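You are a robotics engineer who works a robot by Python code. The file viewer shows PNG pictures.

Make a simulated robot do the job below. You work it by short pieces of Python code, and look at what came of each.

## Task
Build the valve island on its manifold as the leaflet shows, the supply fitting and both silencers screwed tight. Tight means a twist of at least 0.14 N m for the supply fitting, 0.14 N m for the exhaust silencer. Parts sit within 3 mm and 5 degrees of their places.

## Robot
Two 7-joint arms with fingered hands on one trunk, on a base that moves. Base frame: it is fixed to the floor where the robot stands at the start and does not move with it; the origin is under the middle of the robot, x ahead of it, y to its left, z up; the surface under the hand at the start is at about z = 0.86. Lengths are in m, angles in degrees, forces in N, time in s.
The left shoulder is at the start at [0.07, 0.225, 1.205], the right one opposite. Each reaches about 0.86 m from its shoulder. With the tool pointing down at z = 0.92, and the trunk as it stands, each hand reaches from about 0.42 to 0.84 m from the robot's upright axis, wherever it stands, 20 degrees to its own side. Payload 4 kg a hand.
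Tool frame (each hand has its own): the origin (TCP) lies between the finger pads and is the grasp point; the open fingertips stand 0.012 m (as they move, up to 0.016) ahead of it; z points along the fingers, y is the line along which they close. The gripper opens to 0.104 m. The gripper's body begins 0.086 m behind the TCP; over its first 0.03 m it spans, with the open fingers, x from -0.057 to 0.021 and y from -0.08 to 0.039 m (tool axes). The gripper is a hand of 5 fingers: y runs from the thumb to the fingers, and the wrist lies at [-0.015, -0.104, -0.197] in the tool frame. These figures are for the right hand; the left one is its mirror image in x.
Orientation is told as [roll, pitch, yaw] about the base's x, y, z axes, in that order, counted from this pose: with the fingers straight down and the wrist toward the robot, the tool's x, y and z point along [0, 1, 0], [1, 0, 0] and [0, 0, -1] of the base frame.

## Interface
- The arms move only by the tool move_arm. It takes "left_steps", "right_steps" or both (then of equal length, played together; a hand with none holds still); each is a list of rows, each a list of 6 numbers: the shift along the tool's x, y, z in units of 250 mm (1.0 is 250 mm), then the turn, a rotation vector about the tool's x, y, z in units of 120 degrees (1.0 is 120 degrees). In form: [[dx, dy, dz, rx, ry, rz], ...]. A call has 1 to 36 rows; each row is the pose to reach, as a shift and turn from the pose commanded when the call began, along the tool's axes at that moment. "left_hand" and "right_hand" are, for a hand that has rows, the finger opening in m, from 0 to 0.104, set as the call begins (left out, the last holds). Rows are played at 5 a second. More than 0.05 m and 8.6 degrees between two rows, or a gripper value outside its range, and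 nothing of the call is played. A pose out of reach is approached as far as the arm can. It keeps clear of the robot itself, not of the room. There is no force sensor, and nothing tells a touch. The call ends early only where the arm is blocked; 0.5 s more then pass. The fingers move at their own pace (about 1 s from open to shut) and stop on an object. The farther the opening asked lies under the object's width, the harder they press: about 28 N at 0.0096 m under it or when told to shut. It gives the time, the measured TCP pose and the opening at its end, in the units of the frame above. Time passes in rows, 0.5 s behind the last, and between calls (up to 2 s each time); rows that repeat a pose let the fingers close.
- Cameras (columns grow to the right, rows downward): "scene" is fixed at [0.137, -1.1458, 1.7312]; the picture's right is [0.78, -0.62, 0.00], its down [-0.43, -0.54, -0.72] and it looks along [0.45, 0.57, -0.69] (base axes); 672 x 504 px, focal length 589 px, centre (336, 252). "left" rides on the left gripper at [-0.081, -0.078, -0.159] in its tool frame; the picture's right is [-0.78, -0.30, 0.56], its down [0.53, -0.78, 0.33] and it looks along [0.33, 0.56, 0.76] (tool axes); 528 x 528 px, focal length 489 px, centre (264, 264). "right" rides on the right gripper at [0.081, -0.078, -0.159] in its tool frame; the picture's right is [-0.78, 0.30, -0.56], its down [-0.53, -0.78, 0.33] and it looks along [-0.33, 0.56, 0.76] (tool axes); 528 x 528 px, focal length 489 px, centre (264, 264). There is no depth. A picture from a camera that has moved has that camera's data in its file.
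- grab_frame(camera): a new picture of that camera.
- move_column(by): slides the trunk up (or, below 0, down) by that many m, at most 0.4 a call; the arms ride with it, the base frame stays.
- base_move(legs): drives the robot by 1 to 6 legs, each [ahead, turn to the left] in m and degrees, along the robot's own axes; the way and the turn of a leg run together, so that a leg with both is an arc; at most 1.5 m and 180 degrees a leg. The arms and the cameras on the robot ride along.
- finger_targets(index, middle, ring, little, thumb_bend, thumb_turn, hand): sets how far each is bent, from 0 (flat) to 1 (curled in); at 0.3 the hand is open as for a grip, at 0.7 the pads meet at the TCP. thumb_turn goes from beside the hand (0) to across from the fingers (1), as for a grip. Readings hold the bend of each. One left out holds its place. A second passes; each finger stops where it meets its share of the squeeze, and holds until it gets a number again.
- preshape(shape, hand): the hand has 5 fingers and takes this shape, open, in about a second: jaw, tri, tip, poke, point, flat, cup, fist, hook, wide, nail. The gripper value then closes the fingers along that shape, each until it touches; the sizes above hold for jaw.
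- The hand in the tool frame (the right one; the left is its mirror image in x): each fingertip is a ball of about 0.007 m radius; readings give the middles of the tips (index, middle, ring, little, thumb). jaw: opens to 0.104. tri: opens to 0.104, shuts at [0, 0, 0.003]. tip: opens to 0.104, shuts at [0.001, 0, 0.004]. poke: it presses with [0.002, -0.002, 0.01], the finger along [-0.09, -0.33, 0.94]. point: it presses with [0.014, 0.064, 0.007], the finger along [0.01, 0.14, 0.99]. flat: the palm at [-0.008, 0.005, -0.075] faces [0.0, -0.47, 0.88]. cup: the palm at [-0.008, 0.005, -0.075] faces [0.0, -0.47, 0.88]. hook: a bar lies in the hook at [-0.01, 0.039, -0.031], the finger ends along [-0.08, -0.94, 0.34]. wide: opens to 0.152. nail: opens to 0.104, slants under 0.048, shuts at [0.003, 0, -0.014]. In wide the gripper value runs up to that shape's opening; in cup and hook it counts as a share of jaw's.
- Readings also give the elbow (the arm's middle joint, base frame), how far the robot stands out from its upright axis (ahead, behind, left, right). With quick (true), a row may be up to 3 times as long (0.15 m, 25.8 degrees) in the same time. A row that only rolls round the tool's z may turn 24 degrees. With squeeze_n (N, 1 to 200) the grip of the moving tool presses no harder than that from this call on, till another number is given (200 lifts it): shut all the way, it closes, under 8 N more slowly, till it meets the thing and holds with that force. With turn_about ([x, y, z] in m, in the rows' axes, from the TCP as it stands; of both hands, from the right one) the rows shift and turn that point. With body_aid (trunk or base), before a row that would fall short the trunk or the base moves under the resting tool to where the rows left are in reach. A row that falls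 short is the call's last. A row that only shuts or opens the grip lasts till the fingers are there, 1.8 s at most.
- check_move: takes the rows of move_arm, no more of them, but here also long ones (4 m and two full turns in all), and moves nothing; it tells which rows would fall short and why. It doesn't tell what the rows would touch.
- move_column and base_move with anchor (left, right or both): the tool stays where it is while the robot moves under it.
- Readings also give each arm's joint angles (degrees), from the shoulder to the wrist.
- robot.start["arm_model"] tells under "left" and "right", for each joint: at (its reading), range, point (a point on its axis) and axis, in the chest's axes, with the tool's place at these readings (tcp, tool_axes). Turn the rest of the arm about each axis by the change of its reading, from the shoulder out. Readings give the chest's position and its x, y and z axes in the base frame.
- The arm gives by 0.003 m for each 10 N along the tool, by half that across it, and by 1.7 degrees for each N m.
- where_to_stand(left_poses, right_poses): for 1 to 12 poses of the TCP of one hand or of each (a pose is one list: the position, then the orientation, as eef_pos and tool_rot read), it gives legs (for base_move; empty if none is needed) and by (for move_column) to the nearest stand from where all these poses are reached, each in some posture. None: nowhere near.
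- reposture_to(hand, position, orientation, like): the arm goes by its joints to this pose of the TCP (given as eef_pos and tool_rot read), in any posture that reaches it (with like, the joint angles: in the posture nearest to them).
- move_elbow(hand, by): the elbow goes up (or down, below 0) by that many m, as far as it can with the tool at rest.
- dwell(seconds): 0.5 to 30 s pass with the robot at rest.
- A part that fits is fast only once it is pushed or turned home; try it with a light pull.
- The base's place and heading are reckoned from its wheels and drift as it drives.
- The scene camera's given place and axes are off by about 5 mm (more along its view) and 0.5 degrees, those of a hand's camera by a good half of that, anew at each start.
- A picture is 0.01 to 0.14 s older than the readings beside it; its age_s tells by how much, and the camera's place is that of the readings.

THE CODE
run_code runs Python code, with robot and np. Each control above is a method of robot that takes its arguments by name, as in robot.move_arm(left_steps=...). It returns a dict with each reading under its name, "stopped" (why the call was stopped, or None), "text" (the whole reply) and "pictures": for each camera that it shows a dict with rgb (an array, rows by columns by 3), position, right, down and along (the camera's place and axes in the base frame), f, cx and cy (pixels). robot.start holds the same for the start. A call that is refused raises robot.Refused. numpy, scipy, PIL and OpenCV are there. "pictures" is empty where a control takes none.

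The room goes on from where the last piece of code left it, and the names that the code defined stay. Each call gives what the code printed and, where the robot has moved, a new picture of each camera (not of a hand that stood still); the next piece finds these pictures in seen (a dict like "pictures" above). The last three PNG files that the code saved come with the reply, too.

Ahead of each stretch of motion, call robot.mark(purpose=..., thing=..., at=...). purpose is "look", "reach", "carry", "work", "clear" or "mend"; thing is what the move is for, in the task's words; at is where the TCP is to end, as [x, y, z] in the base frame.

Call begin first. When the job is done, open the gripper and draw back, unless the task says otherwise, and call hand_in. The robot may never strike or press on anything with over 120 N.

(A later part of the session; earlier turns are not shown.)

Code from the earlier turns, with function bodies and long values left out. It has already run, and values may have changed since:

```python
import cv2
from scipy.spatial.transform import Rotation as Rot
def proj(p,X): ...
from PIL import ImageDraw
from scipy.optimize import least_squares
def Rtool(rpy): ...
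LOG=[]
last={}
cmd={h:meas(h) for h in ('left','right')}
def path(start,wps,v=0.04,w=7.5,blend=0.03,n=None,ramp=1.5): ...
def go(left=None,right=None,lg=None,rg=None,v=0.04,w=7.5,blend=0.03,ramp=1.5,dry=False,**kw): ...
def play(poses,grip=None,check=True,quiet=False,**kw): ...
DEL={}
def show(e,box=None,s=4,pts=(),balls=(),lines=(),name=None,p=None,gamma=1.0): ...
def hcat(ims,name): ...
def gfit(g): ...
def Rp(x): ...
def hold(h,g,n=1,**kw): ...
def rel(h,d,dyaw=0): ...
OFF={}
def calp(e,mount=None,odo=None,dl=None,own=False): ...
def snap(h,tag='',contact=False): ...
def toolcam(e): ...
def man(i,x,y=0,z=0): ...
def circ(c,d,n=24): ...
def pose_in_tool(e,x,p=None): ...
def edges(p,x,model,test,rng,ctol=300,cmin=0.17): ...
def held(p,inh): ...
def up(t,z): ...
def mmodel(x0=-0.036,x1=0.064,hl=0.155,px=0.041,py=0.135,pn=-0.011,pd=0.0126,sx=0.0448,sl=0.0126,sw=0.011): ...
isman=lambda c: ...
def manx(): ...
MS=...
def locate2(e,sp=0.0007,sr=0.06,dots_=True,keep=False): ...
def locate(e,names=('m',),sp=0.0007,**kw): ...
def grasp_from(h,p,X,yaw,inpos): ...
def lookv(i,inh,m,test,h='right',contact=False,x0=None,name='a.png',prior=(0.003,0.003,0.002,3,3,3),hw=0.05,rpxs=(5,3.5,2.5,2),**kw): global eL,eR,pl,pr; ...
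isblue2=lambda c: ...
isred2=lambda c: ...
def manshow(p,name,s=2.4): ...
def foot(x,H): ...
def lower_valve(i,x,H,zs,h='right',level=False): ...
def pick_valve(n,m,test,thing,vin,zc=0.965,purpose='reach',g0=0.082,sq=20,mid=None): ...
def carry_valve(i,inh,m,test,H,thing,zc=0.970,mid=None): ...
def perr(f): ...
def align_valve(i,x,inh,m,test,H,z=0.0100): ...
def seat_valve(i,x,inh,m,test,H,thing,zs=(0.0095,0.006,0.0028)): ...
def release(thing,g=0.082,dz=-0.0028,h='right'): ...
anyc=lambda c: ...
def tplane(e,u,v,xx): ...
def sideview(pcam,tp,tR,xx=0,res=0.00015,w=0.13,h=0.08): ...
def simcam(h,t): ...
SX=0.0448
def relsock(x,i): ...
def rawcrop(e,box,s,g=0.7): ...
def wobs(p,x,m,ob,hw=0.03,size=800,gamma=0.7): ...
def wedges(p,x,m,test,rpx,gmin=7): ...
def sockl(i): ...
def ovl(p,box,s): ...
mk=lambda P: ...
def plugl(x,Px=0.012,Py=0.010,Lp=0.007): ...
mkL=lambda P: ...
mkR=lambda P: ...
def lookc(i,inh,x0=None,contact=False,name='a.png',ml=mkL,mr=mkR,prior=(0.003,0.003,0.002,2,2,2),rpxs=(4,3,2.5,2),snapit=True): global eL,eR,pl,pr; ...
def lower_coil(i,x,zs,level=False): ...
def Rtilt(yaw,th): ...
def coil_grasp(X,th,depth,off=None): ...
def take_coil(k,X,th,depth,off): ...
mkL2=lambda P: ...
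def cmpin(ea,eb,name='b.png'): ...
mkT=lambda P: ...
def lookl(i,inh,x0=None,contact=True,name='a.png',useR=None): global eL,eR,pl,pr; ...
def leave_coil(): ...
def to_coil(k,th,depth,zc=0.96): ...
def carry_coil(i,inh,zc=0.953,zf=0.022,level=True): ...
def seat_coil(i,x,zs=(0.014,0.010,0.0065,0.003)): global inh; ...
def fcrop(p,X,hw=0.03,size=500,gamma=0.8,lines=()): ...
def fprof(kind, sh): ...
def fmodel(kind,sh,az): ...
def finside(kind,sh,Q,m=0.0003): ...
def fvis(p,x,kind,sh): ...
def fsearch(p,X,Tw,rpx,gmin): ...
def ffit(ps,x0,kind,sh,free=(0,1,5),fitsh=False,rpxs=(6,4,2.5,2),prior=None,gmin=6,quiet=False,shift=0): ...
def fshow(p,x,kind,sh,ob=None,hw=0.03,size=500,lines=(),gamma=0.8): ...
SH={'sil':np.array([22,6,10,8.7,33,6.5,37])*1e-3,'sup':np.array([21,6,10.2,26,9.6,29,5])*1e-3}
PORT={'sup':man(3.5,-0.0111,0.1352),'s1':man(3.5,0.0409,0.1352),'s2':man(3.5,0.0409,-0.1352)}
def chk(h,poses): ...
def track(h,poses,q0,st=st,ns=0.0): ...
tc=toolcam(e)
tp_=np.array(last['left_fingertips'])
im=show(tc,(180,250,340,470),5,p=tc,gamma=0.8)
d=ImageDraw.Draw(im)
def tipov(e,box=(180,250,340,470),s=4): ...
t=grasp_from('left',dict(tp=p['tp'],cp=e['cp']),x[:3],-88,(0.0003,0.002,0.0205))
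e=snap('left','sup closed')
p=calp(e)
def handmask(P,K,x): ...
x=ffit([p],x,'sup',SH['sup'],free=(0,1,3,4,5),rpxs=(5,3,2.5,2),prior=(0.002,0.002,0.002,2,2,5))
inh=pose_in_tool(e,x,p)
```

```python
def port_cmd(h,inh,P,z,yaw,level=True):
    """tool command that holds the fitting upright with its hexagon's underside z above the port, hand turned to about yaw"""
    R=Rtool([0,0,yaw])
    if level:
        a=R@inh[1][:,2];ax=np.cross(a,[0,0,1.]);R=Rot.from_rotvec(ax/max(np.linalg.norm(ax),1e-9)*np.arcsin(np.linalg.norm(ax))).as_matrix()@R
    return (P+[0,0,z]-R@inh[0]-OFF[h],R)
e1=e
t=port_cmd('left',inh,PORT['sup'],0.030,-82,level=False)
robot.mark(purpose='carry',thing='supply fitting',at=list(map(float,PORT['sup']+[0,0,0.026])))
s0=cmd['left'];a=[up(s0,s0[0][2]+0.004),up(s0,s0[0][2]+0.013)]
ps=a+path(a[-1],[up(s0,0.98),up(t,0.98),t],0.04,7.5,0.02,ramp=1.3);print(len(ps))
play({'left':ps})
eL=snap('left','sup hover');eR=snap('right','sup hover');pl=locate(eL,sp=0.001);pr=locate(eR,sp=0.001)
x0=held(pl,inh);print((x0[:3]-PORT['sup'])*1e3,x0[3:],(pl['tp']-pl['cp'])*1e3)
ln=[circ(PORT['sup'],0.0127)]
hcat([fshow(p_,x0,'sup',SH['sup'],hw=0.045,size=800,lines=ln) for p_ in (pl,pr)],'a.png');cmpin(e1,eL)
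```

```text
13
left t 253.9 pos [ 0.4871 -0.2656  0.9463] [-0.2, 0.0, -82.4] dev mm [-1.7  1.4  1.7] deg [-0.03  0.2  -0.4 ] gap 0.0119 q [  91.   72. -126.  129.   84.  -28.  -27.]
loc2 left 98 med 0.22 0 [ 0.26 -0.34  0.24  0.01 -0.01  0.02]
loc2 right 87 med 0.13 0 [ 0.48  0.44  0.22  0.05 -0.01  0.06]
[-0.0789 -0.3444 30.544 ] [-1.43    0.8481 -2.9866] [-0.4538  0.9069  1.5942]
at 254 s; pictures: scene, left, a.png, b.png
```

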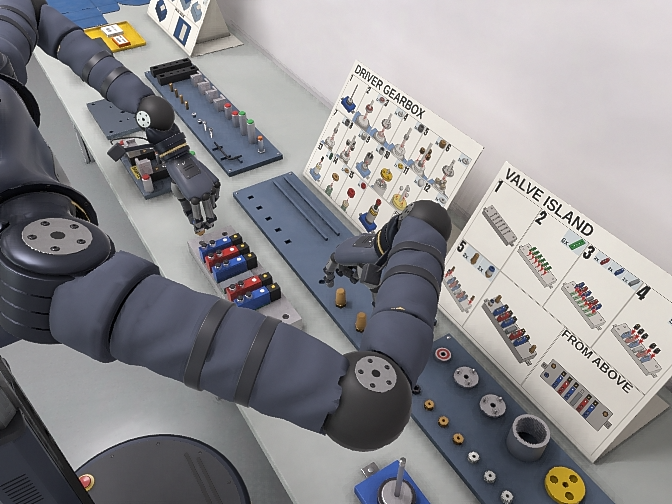

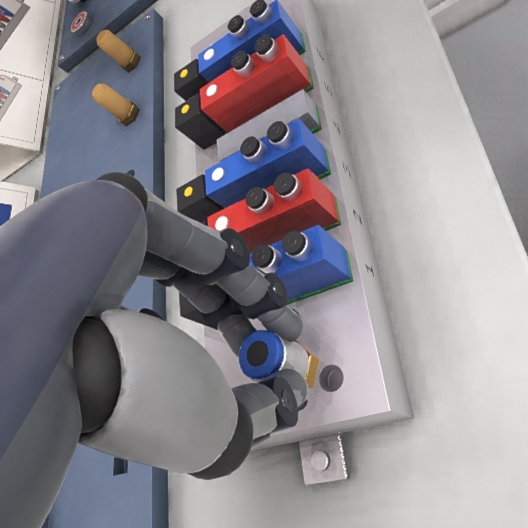

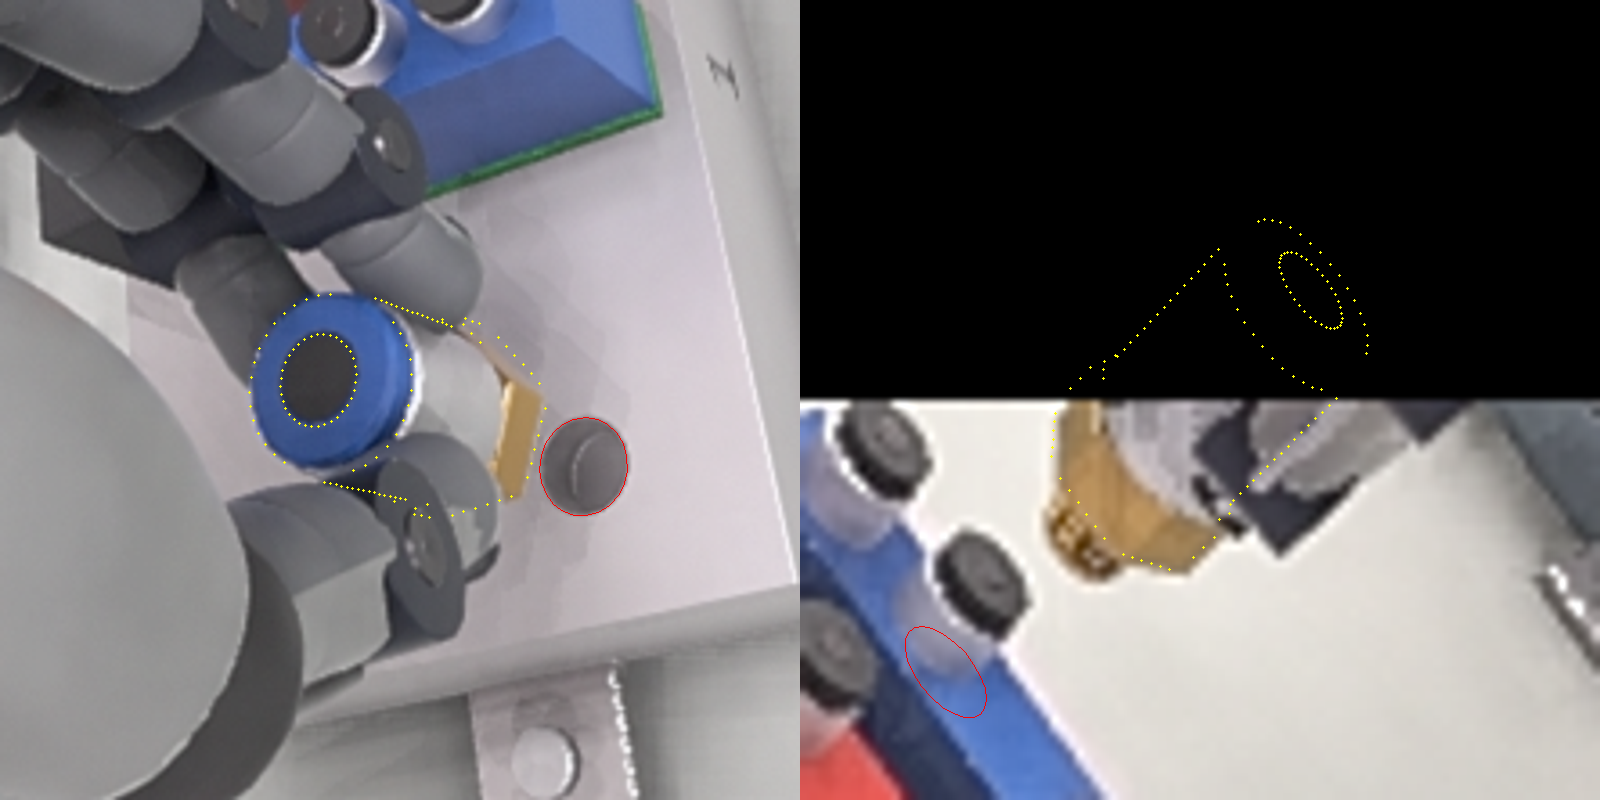

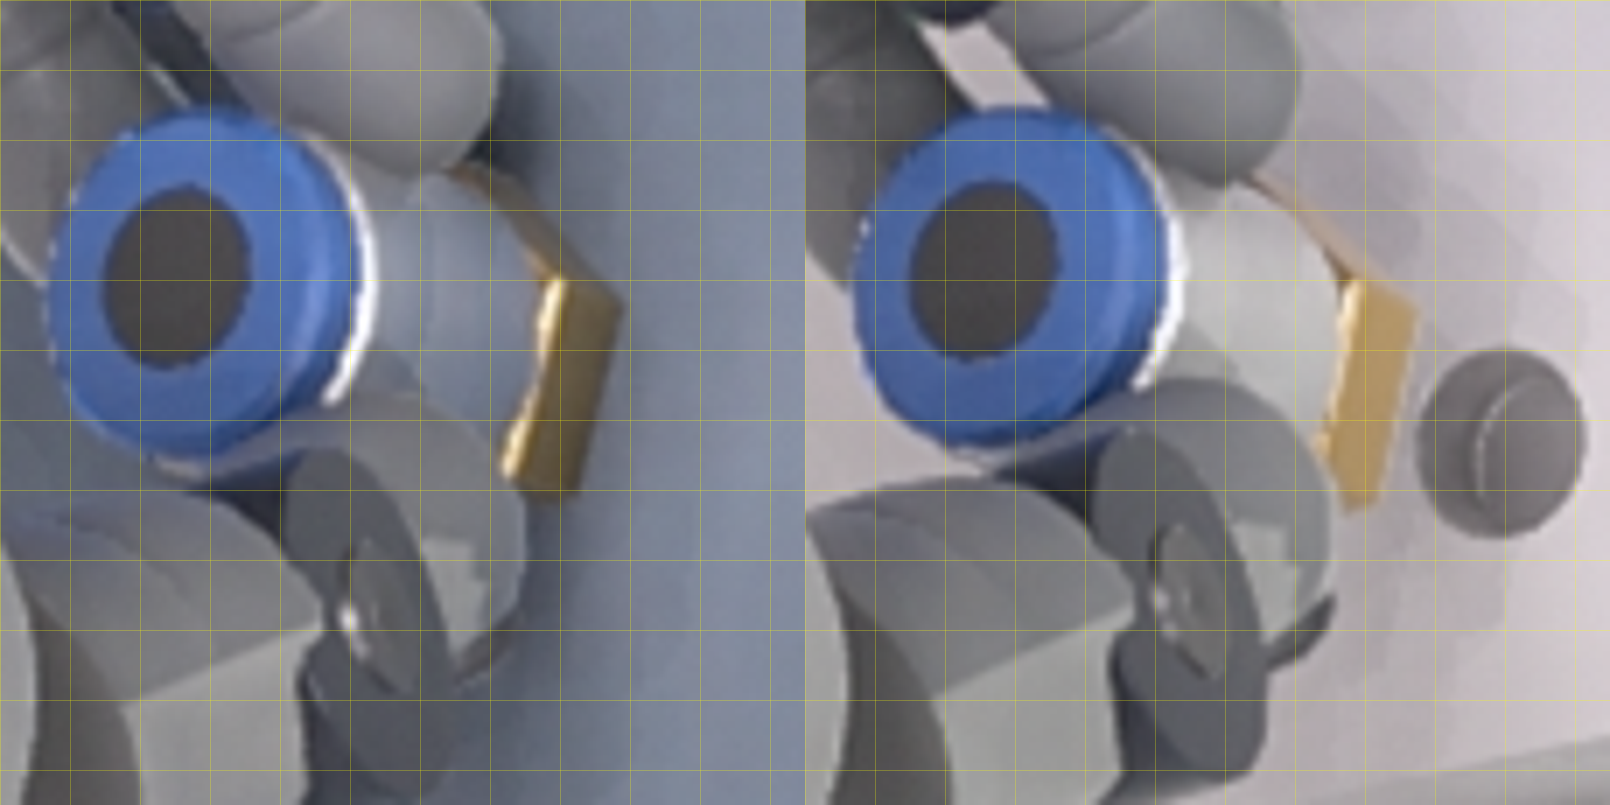

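```python
from matplotlib.path import Path as MPath
```

```text
Traceback (most recent call last):
  File "code131", line 1, in <module>
    from matplotlib.path import Path as MPath
ModuleNotFoundError: No module named 'matplotlib'
at 254 s; pictures: none, as the robot has not moved
```

```python
THUMB=np.array([(225,382),(262,380),(278,371),(292,367),(304,374),(311,390),(311,410),(300,440),(225,440)],np.float32)
def own_mask(p,h='left'):
    poly=THUMB if h=='left' else np.c_[528-THUMB[:,0],THUMB[:,1]].astype(np.float32)
    def f(P,K,x):
        u=proj(p,P@Rp(x).T+x[:3]);return np.array([cv2.pointPolygonTest(poly,(float(a),float(b)),True)<-1.0 for a,b in u])
    return f
def stubl(x,r=0.0058,L=0.007):
    R=Rp(x);t=np.linspace(0,2*np.pi,25);return [np.c_[r*np.cos(t),r*np.sin(t),0*t-L]@R.T+x[:3]]
pl['fmask']=own_mask(pl);pr['fmask']=lambda P,K,x:(K==0)|(K==2)
for ps,fr in (([pl],(0,1,3,4,5)),([pl,pr],range(6))):
    x=ffit(ps,x0,'sup',SH['sup'],free=fr,rpxs=(4,3,2.5,2,2),prior=(0.003,0.003,0.001,5,5,8));print((x[:3]-PORT['sup'])*1e3,pose_in_tool(None,x,pl)[0]*1e3)
hcat([fshow(p_,x,'sup',SH['sup'],o,hw=0.035,size=800,lines=ln+stubl(x)) for p_,o in zip((pl,pr),ffit.ob)],'a.png');print(last['left_fingertips'])
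```

```text
ffit [ 490.61 -265.72  925.66] [ 2.59 -3.02  1.27] n [98] med 0.24 inl 0.71  
[ 1.7701  1.426  30.544 ] [ 2.3338 -0.0918 20.4812]
ffit [ 490.04 -266.99  925.25] [ 0.55 -1.49 -1.22] n [98, 21] med 0.26 inl 0.81  
[ 1.1967  0.1651 30.1376] [ 1.5983  1.081  20.8904]
[[-0.0091, 0.0105, 0.0043], [0.0092, 0.0131, 0.0032], [0.0259, -0.005, -0.0648], [0.0369, -0.0052, -0.0703], [-0.0007, -0.0133, 0.0018]]
at 254 s; pictures: a.png
```

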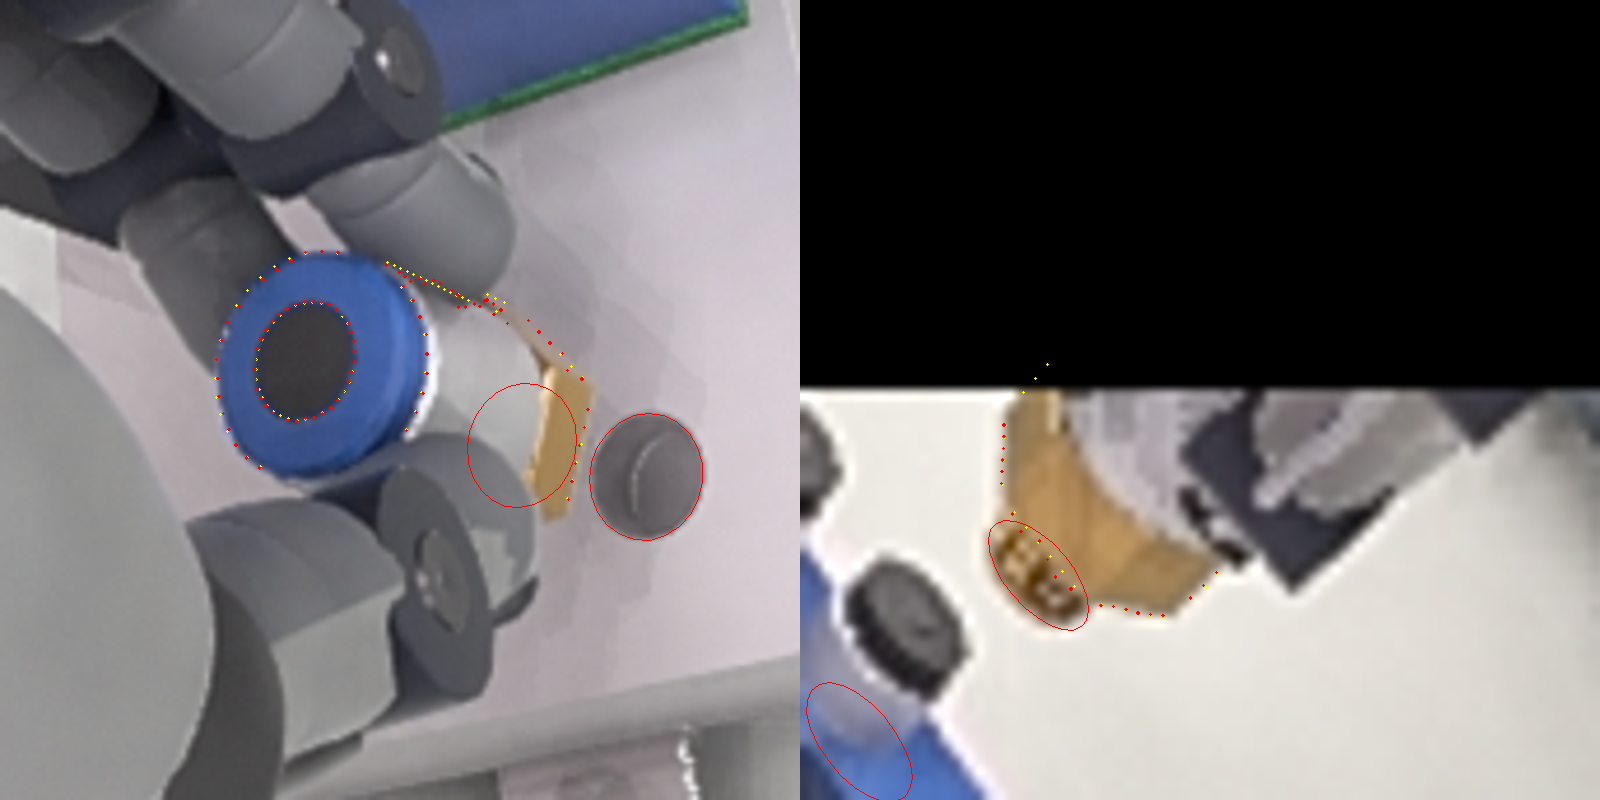

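```python
def hexl(x,sh):
    a,hh=sh[:2];rc=a/np.sqrt(3);R=Rp(x);t=np.radians(np.arange(7)*60);V_=np.c_[rc*np.cos(t),rc*np.sin(t),0*t]
    return [V_@R.T+x[:3],(V_+[0,0,hh])@R.T+x[:3]]+[np.array([v,v+[0,0,hh]])@R.T+x[:3] for v in V_[:6]]
xa=ffit([pl],x0,'sup',SH['sup'],free=(0,1,3,4,5),rpxs=(4,3,2.5,2,2),prior=(0.003,0.003,0.001,5,5,8))
ims=[]
for y in (x,xa):
    ims.append(show(pl,(285,330,335,400),10,p=pl,gamma=0.9,lines=hexl(y,SH['sup'])))
    ims.append(show(pr,(295,0,335,30),10,p=pr,gamma=0.9,lines=hexl(y,SH['sup'])+stubl(y)))
hcat(ims,'a.png')
```

```text
ffit [ 490.61 -265.72  925.66] [ 2.59 -3.02  1.27] n [98] med 0.24 inl 0.71
at 254 s; pictures: a.png
```

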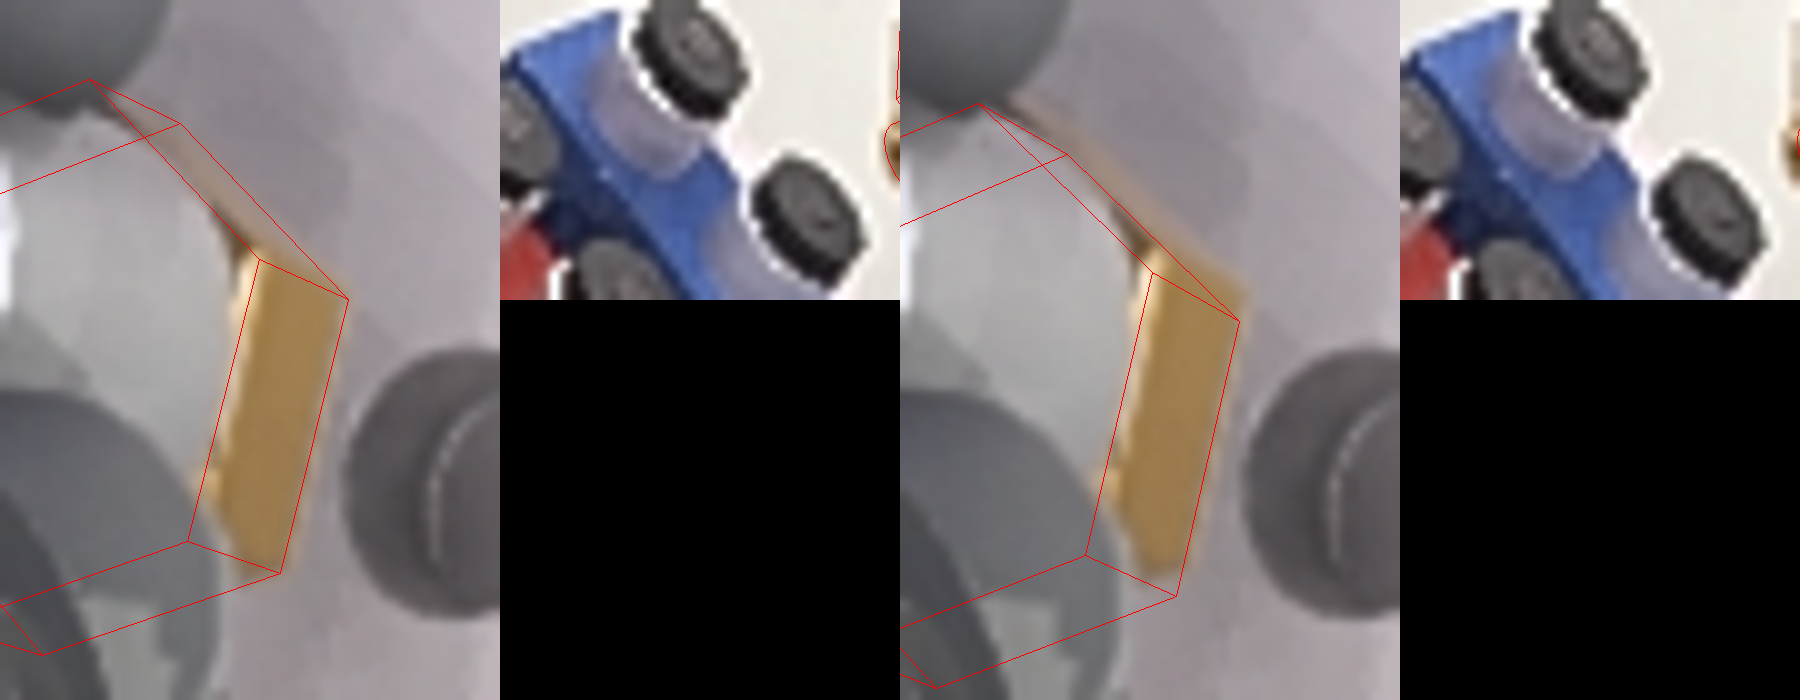

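```python
def fcorr(h,x,P,z,level=True):
    a=Rp(x)[:,2];ax=np.cross(a,[0,0,1.]);Q=Rot.from_rotvec(ax).as_matrix() if level else np.eye(3)
    tp=cmd[h][0]+OFF[h];return (P+[0,0,z]+Q@(tp-x[:3])-OFF[h],Q@cmd[h][1])
def lookf(h,k,kind,inh,contact=True,x0=None,name='a.png',other=True,free=(0,1,3,4,5),prior=(0.002,0.002,0.001,2,2,8),hw=0.035,rpxs=(3,2.5,2,2)):
    global eH,pH,eO,pO
    o='right' if h=='left' else 'left'
    eH=snap(h,k+' port',contact);pH=locate(eH,sp=0.002 if contact else 0.001);pH['fmask']=own_mask(pH,h)
    if x0 is None: x0=held(pH,inh)
    x=ffit([pH],x0,kind,SH[kind],free=free,rpxs=rpxs,prior=prior);ob=ffit.ob[0]
    print('foot',np.round((x[:3]-PORT[k])*1e3,2),np.round(x[3:],1),'by hand',np.round((x0[:3]-PORT[k])*1e3,2),np.round(x0[3:],1),'true-cmd',np.round((pH['tp']-pH['cp'])*1e3,2),'gap',last[h+'_finger_gap'])
    ln=[circ(PORT[k],0.0127)];ims=[fshow(pH,x,kind,SH[kind],ob,hw=hw,size=800,lines=ln+hexl(x,SH[kind])[:1])]
    if other:
        eO=snap(o,k+' port');pO=locate(eO,sp=0.001);ims.append(fshow(pO,x,kind,SH[kind],hw=hw,size=800,lines=ln+stubl(x)))
    hcat(ims,name);return x
x[:2]+=[-0.00015,-0.0001];x[3:5]=[0.4,-1.25]
inh=pose_in_tool(None,x,pl);e1=eL
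play({'left':[fcorr('left',x,PORT['sup'],z) for z in (0.025,0.018,0.012,0.008,0.0055)]})
x=lookf('left','sup','sup',inh);cmpin(e1,eH)
```

```text
left t 255.4 pos [ 0.4879 -0.2661  0.9229] [-1.2, -0.1, -82.2] dev mm [-0.3  0.8  3. ] deg [ 0.11 -0.08 -0.2 ] gap 0.0129 q [  83.   70. -122.  125.   84.  -26.  -29.]
loc2 left 63 med 0.14 0 [-0.79 -0.07 -0.66 -0.02  0.    0.1 ]
ffit [ 488.3  -266.15  901.78] [1.72 0.35 4.13] n [96] med 0.37 inl 0.65  
foot [-0.54  1.    6.66] [1.7 0.3 4.1] by hand [-0.61  0.29  6.66] [ 0.1 -0.3 -0.9] true-cmd [-1.16  1.16  2.75] gap 0.0129
loc2 right 96 med 0.14 0 [-0.36  0.59  0.08  0.02  0.01  0.09]
at 255 s; pictures: scene, left, a.png, b.png
```

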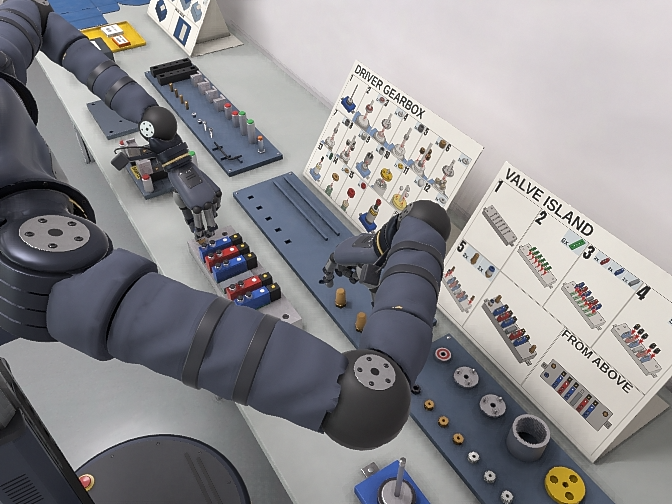

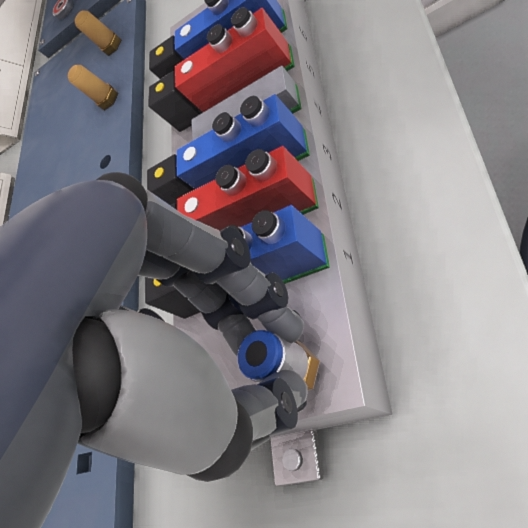

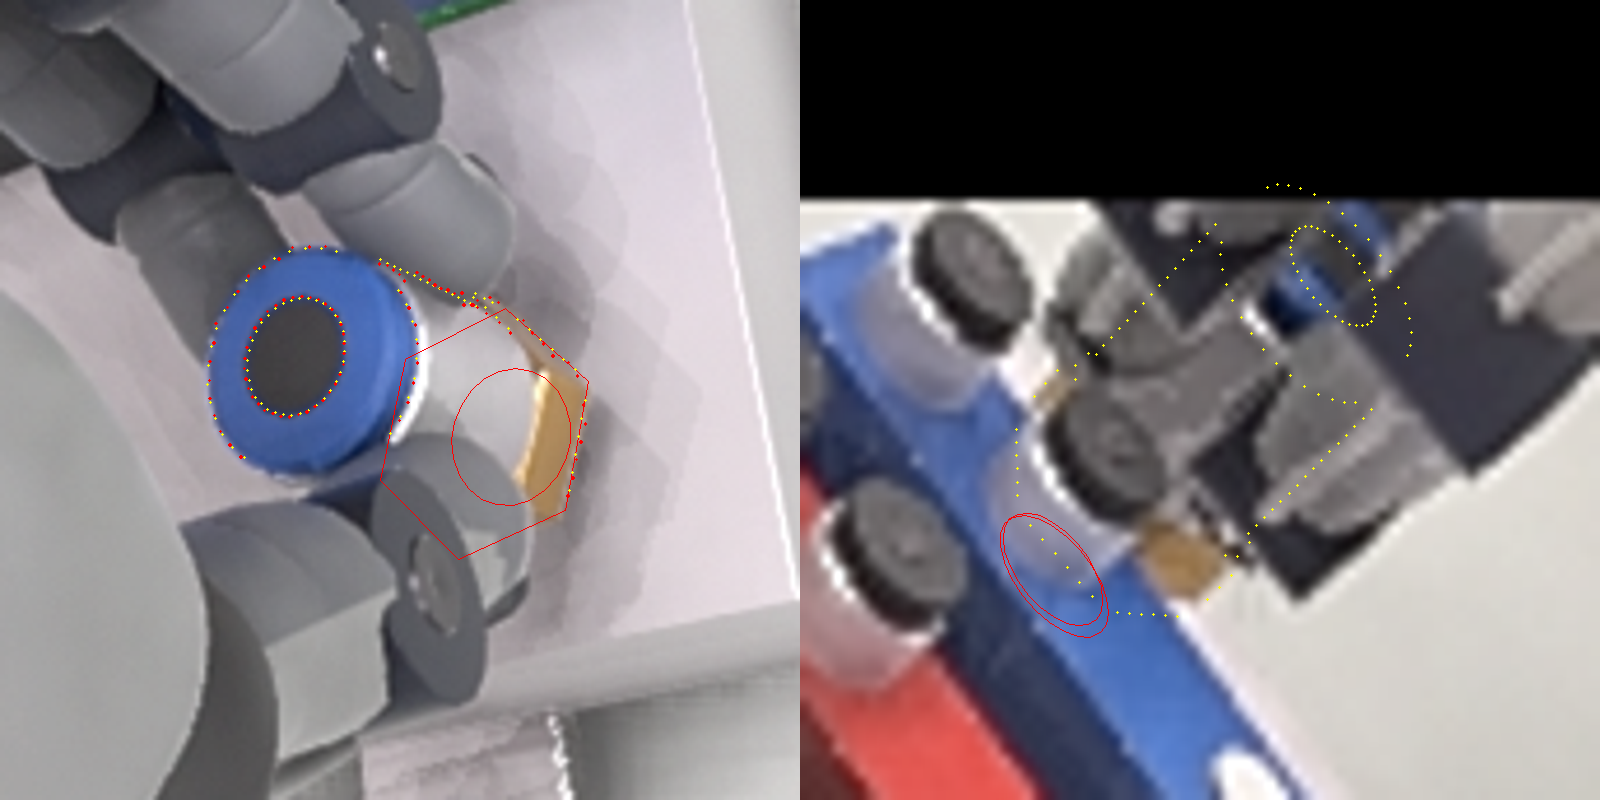

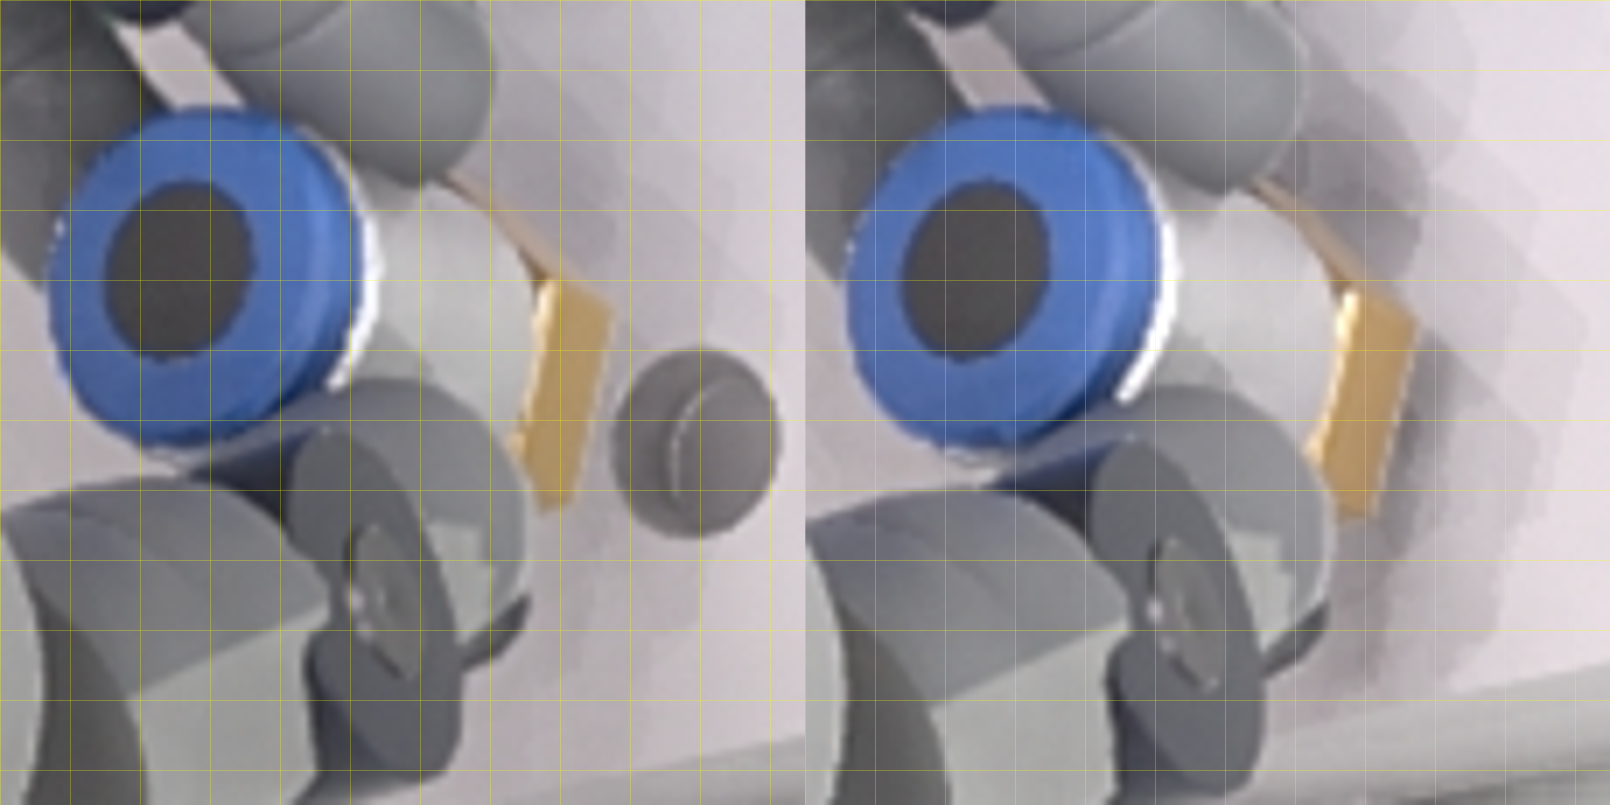

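```python
DOT={}
for i in (1,2,3,5,6):
    DOT['w%d'%i]=(man(i,0.0225-0.0002,0,0.0321),0.0082);DOT['y%d'%i]=(man(i,SX,0,0.0306),0.0061)
def dotc(p,n):
    X,dia=DOT[n];ring=proj(p,circ(X,dia,24));u=ring[:-1].mean(0);r=np.abs(ring-u).max()*1.6+2
    if u[0]<r+1 or u[1]<r+1 or u[0]>527-r or u[1]>527-r: return None
    x0_,y0_=int(u[0]-r),int(u[1]-r);im=p['rgb'][y0_:int(u[1]+r)+1,x0_:int(u[0]+r)+1].astype(float)
    if n[0]=='y': s=(im[...,0]+im[...,1])/2-im[...,2]*0.5
    else: s=im[...,0]*0.5+im[...,1]*0.5 if int(n[1]) in (1,3,6) else im[...,1]*0.7+im[...,2]*0.3
    yy,xx=np.mgrid[:s.shape[0],:s.shape[1]];A=np.cov((ring[:-1]-u).T,bias=True)*2;Ai=np.linalg.inv(A);c=u-[x0_+0.5,y0_+0.5]
    for it in range(4):
        d=np.stack([xx-c[0],yy-c[1]],-1);rho=np.sqrt(np.einsum('...i,ij,...j',d,Ai,d))
        hi=np.median(s[rho<0.6]);lo=np.median(s[(rho>1.25)&(rho<1.6)])
        if hi-lo<45: return None
        w=np.clip(((s-lo)/(hi-lo)-0.25)/0.5,0,1)*(rho<1.4)
        if w.sum()<1: return None
        c=np.array([(w*xx).sum(),(w*yy).sum()])/w.sum()
    ar=w.sum()/(np.pi*np.sqrt(np.linalg.det(A)))
    if not 0.85<ar<1.35 or w[rho<0.7].min()<0.6: return None
    return c+[x0_+0.5,y0_+0.5]-(u-proj(p,X))
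def locate3(e,sp=0.001,sr=0.07,quiet=False):
    import io,contextlib
    with contextlib.redirect_stdout(io.StringIO()): p=locate2(e,sp=sp)
    sc=np.r_[[sp]*3,[np.radians(sr)]*3];v=DEL[e['i']]/sc
    o={n:dotc(p,n) for n in DOT};o={n:u for n,u in o.items() if u is not None};X=np.array([DOT[n][0] for n in o]).reshape(-1,3);U=np.array(list(o.values())).reshape(-1,2)
    x_=manx();m_=mmodel(*MS);idx,E=edges(p,x_,m_,isman,0.0016,cmin=0.06);A=m_[0][idx]@Rp(x_).T+x_[:3];B=np.cross([0,0,1.],m_[1][idx])@Rp(x_).T
    def res(v,raw=False):
        q=calp(e,dl=v*sc);u=proj(q,A);tg=proj(q,A+1e-4*B)-u;tg/=np.linalg.norm(tg,axis=1)[:,None]
        d=(E-u)[:,0]*tg[:,1]-(E-u)[:,1]*tg[:,0];dd=(proj(q,X)-U).ravel()
        if raw: return d,dd
        rb=lambda d:np.sign(d)*0.4*np.sqrt(np.log1p((d/0.4)**2));return np.r_[rb(d)/0.5,rb(dd)/0.15,v]
    v=least_squares(res,v).x;d,dd=res(v,True);DEL[e['i']]=v*sc;locate3.o=o;locate3.r=dd.reshape(-1,2)
    if not quiet: print('loc3',e['cam'],len(d),'med %.2f'%np.median(np.abs(d)),len(o),'dots rms %.2f'%(np.sqrt((dd**2).mean()) if len(dd) else 0),np.round(v*sc*np.r_[[1e3]*3,[57.3]*3],2))
    return calp(e,own=True)
ids=[e['i'] for e in LOG if e['i']>=155 and e['cam']!='scene' and e['tag'] in ('after K1','sup hover','sup port','K1','K2')];print(ids)
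for rep in range(2):
    OB={n:[] for n in DOT}
    for i in ids:
        q=locate3(LOG[i],sp=0.0015,quiet=rep==0)
        for n,u in locate3.o.items():
            if i>=172 or n[0]=='w' or int(n[1])>=3: OB[n].append((q,*u))
    for n in DOT:
        X0=DOT[n][0];s_=least_squares(lambda v:np.r_[np.concatenate([proj(q,X0+v*1e-3)-[a,b] for q,a,b in OB[n]])/0.2,v/[0.5,0.5,0.3]],np.zeros(3),loss='soft_l1').x if OB[n] else np.zeros(3)
        DOT[n]=(X0+s_*1e-3,DOT[n][1])
        if rep==0: print(n,len(OB[n]),np.round(s_,2))
```

```text
[157, 158, 159, 160, 161, 162, 165, 166, 167, 168, 169, 170, 172, 175, 176, 177, 178]
w1 15 [-0.1  -0.01 -0.03]
y1 3 [0.23 0.04 0.03]
w2 17 [-0.14 -0.15 -0.01]
y2 3 [0.18 0.   0.  ]
w3 17 [-0.14  0.02 -0.01]
y3 15 [ 0.31 -0.1   0.11]
w5 17 [-0.2   0.07  0.07]
y5 17 [ 0.27 -0.04  0.2 ]
w6 17 [-0.19  0.22  0.15]
y6 17 [ 0.24 -0.01  0.27]
loc3 left 105 med 0.36 8 dots rms 0.08 [-0.3  -1.01 -0.17 -0.16  0.11 -0.04]
loc3 right 102 med 0.31 8 dots rms 0.08 [ 0.33  1.34 -1.21  0.01  0.1  -0.13]
loc3 left 84 med 0.27 8 dots rms 1.47 [ 0.17 -1.8  -1.08 -0.11  0.08 -0.03]
loc3 right 96 med 0.23 8 dots rms 0.09 [ 0.16  1.06 -0.84  0.03  0.1  -0.08]
loc3 left 86 med 0.40 8 dots rms 0.14 [ 0.15 -1.21 -1.02 -0.15  0.02 -0.1 ]
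loc3 right 99 med 0.20 8 dots rms 0.09 [ 0.15  0.94 -1.21 -0.01  0.1   0.02]
loc3 left 108 med 0.23 9 dots rms 0.11 [-0.21 -1.09 -0.57 -0.11  0.03 -0.06]
loc3 right 98 med 0.24 9 dots rms 0.10 [ 0.19  1.36 -0.89  0.05  0.08 -0.01]
loc3 left 106 med 0.39 9 dots rms 1.18 [-0.09 -1.05 -0.27 -0.11  0.12 -0.03]
loc3 right 105 med 0.25 9 dots rms 0.07 [-0.04  1.1  -0.72  0.04  0.08  0.07]
loc3 left 99 med 0.37 9 dots rms 0.10 [-0.45 -0.99 -1.08 -0.11  0.06 -0.06]
loc3 right 103 med 0.20 9 dots rms 0.09 [ 0.52  0.91 -0.81  0.04  0.06 -0.1 ]
loc3 right 104 med 0.23 10 dots rms 0.08 [ 0.19  1.12 -0.88  0.09  0.08 -0.08]
loc3 left 96 med 0.30 7 dots rms 0.13 [ 0.54 -0.4  -0.47 -0.05  0.03  0.03]
loc3 right 88 med 0.28 10 dots rms 0.10 [ 0.57  0.56 -0.68  0.08  0.1   0.01]
loc3 left 64 med 0.22 7 dots rms 0.09 [-0.64  0.29 -0.75 -0.02  0.01  0.07]
loc3 right 97 med 0.24 10 dots rms 0.09 [-0.32  0.86 -0.84  0.05  0.1   0.02]
at 255 s; pictures: none, as the robot has not moved
```

```python
import io,contextlib
def q_(f,*a,**k):
    with contextlib.redirect_stdout(io.StringIO()): return f(*a,**k)
P2={i:q_(locate2,LOG[i],sp=0.0015) for i in ids}
OB={n:[] for n in DOT}
for i,q in P2.items():
    for n in DOT:
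        u=dotc(q,n)
        if u is not None and (i>=172 or n[0]=='w' or int(n[1])>=3): OB[n].append((q,*u))
def dpos(n,v): return man(int(n[1]),(0.0225 if n[0]=='w' else SX)+v[0]*1e-3,v[1]*1e-3,0.031+v[2]*1e-3)
for c in 'wy':
    s_=least_squares(lambda v:np.concatenate([proj(q,dpos(n,v))-[a,b] for n in DOT if n[0]==c for q,a,b in OB[n]])/0.3,np.zeros(3),loss='soft_l1');print(c,s_.x,np.median(np.abs(s_.fun))*0.3)
    for n in DOT:
        if n[0]==c: DOT[n]=(dpos(n,s_.x),DOT[n][1])
for rep in range(2):
    OB={n:[] for n in DOT}
    for i in ids:
        q=locate3(LOG[i],sp=0.0015,quiet=rep==0 or i<169)
        for n,u in locate3.o.items():
            if i>=172 or n[0]=='w' or int(n[1])>=3: OB[n].append((q,*u))
    for n in DOT:
        X0=DOT[n][0];s_=least_squares(lambda v:np.r_[np.concatenate([proj(q,X0+v*1e-3)-[a,b] for q,a,b in OB[n]])/0.2,v/[0.5,0.5,0.2]],np.zeros(3),loss='soft_l1').x
        DOT[n]=(X0+s_*1e-3,DOT[n][1])
pl=locate3(LOG[175],sp=0.0015);pr=locate3(LOG[176]);pl['fmask']=own_mask(pl);pr['fmask']=lambda P,K,x:(K==0)|(K==2)
xh=ffit([pl,pr],held(pl,inh),'sup',SH['sup'],free=range(6),rpxs=(2.5,2,2),prior=(0.002,0.002,0.001,2,2,3));print((xh[:3]-PORT['sup'])*1e3,pose_in_tool(None,xh,pl)[0]*1e3,(pl['tp']-pl['cp'])*1e3)
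pH=locate3(eH,sp=0.002);print((held(pH,pose_in_tool(None,xh,pl))[:3]-PORT['sup'])*1e3,(pH['tp']-pH['cp'])*1e3)
hcat([show(pl,(310,355,355,400),16,p=pl,lines=[circ(PORT['sup'],0.0127)]),show(pr,(325,0,370,30),16,p=pr,gamma=0.9,lines=hexl(xh,SH['sup'])[:1]+stubl(xh,0.0055,0.008))],'a.png')
```

```text
w [-0.7086 -0.0761  1.5764] 0.1554004618970666
y [ 0.0359 -0.0655  0.2642] 0.09447355388333278
loc3 left 99 med 0.45 9 dots rms 0.07 [-0.78 -0.91 -0.41 -0.05 -0.05 -0.04]
loc3 right 103 med 0.18 9 dots rms 0.09 [ 0.41  0.64 -0.13  0.06 -0.06 -0.03]
loc3 right 104 med 0.12 10 dots rms 0.06 [ 0.04  0.66  0.17  0.07 -0.04 -0.02]
loc3 left 96 med 0.22 7 dots rms 0.11 [ 0.27 -0.37  0.08 -0.01 -0.    0.03]
loc3 right 88 med 0.15 10 dots rms 0.06 [ 0.42  0.26  0.12  0.09 -0.02  0.07]
loc3 left 64 med 0.19 7 dots rms 0.07 [-0.82 -0.   -0.42  0.01 -0.01  0.08]
loc3 right 97 med 0.16 10 dots rms 0.07 [-0.46  0.52  0.    0.05 -0.02  0.08]
loc3 left 96 med 0.22 7 dots rms 0.11 [ 0.27 -0.37  0.09 -0.01 -0.    0.03]
loc3 right 88 med 0.15 10 dots rms 0.05 [ 0.43  0.31  0.13  0.08 -0.02  0.07]
ffit [ 489.96 -267.02  925.3 ] [ 0.37 -1.55 -0.73] n [98, 21] med 0.21 inl 0.78  
[ 1.1226  0.1286 30.1875] [ 1.5149  1.0685 20.687 ] [-0.4428  0.8764  1.4403]
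loc3 left 64 med 0.19 7 dots rms 0.07 [-0.84  0.01 -0.39  0.01 -0.01  0.08]
[-0.592   0.4909  7.135 ] [-1.2127  1.2444  3.0264]
at 255 s; pictures: a.png
```

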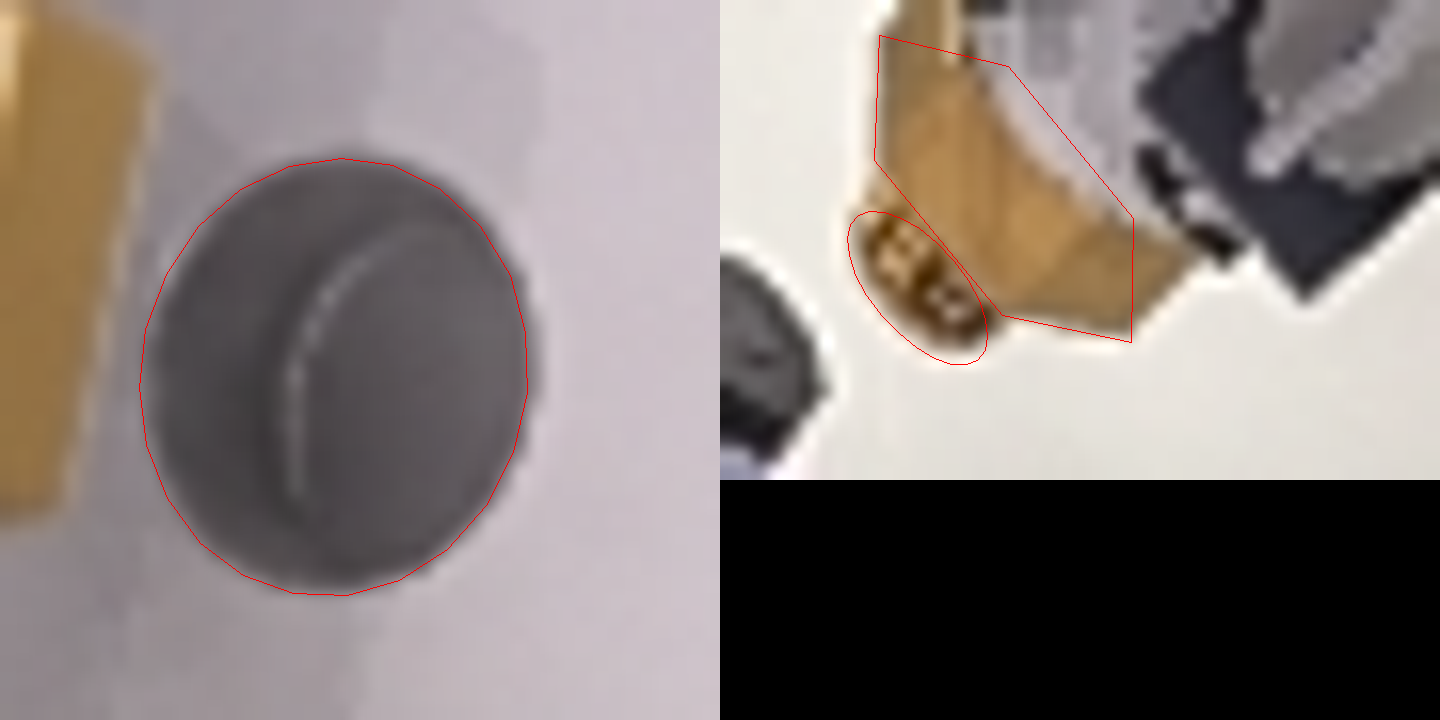

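```python
PORT['sup']=PORT['sup']+[-0.0002,-0.00005,0]
inh=pose_in_tool(None,xh,pl)
def lookf(h,k,kind,inh,contact=True,x0=None,name='a.png',other=True,free=(0,1,3,4,5),prior=(0.0007,0.0007,0.001,1,1,4),hw=0.035,rpxs=(2.5,2,2)):
    global eH,pH,eO,pO
    o='right' if h=='left' else 'left'
    eH=snap(h,k+' port',contact);pH=locate3(eH,sp=0.002 if contact else 0.001);pH['fmask']=own_mask(pH,h)
    if x0 is None: x0=held(pH,inh)
    x=ffit([pH],x0,kind,SH[kind],free=free,rpxs=rpxs,prior=prior);ob=ffit.ob[0]
    print('foot',np.round((x[:3]-PORT[k])*1e3,2),np.round(x[3:],1),'by hand',np.round((x0[:3]-PORT[k])*1e3,2),np.round(x0[3:],1),'true-cmd',np.round((pH['tp']-pH['cp'])*1e3,2),'gap',last[h+'_finger_gap'])
    ln=[circ(PORT[k],0.0127)];ims=[fshow(pH,x,kind,SH[kind],ob,hw=hw,size=800,lines=ln+hexl(x,SH[kind])[:1])]
    if other:
        eO=snap(o,k+' port');pO=locate3(eO,sp=0.001);ims.append(fshow(pO,x,kind,SH[kind],hw=hw,size=800,lines=ln+stubl(x)))
    hcat(ims,name);return x
e2_=eH
play({'left':[rel('left',d) for d in ([0,0,0.002],[0.0004,-0.0009,0.002],[0.0004,-0.0009,-0.0005])]})
x=lookf('left','sup','sup',inh,other=False);cmpin(e2_,eH)
```

```text
left t 256.3 pos [ 0.488  -0.2668  0.9212] [-1.3, 0.0, -82.1] dev mm [-0.6  1.   1.8] deg [ 0.19  0.03 -0.1 ] gap 0.0137 q [  83.   70. -122.  125.   84.  -26.  -28.]
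loc3 left 60 med 0.23 7 dots rms 0.04 [-0.25 -0.02 -0.   -0.06  0.01  0.08]
ffit [ 489.07 -267.68  900.17] [-0.53 -0.48  0.81] n [98] med 0.29 inl 0.73  
foot [ 0.43 -0.48  5.05] [-0.5 -0.5  0.8] by hand [-0.27 -0.25  5.05] [ 0.2 -0.4 -0.5] true-cmd [-1.44  1.33  1.45] gap 0.0137
at 256 s; pictures: scene, a.png, b.png
```

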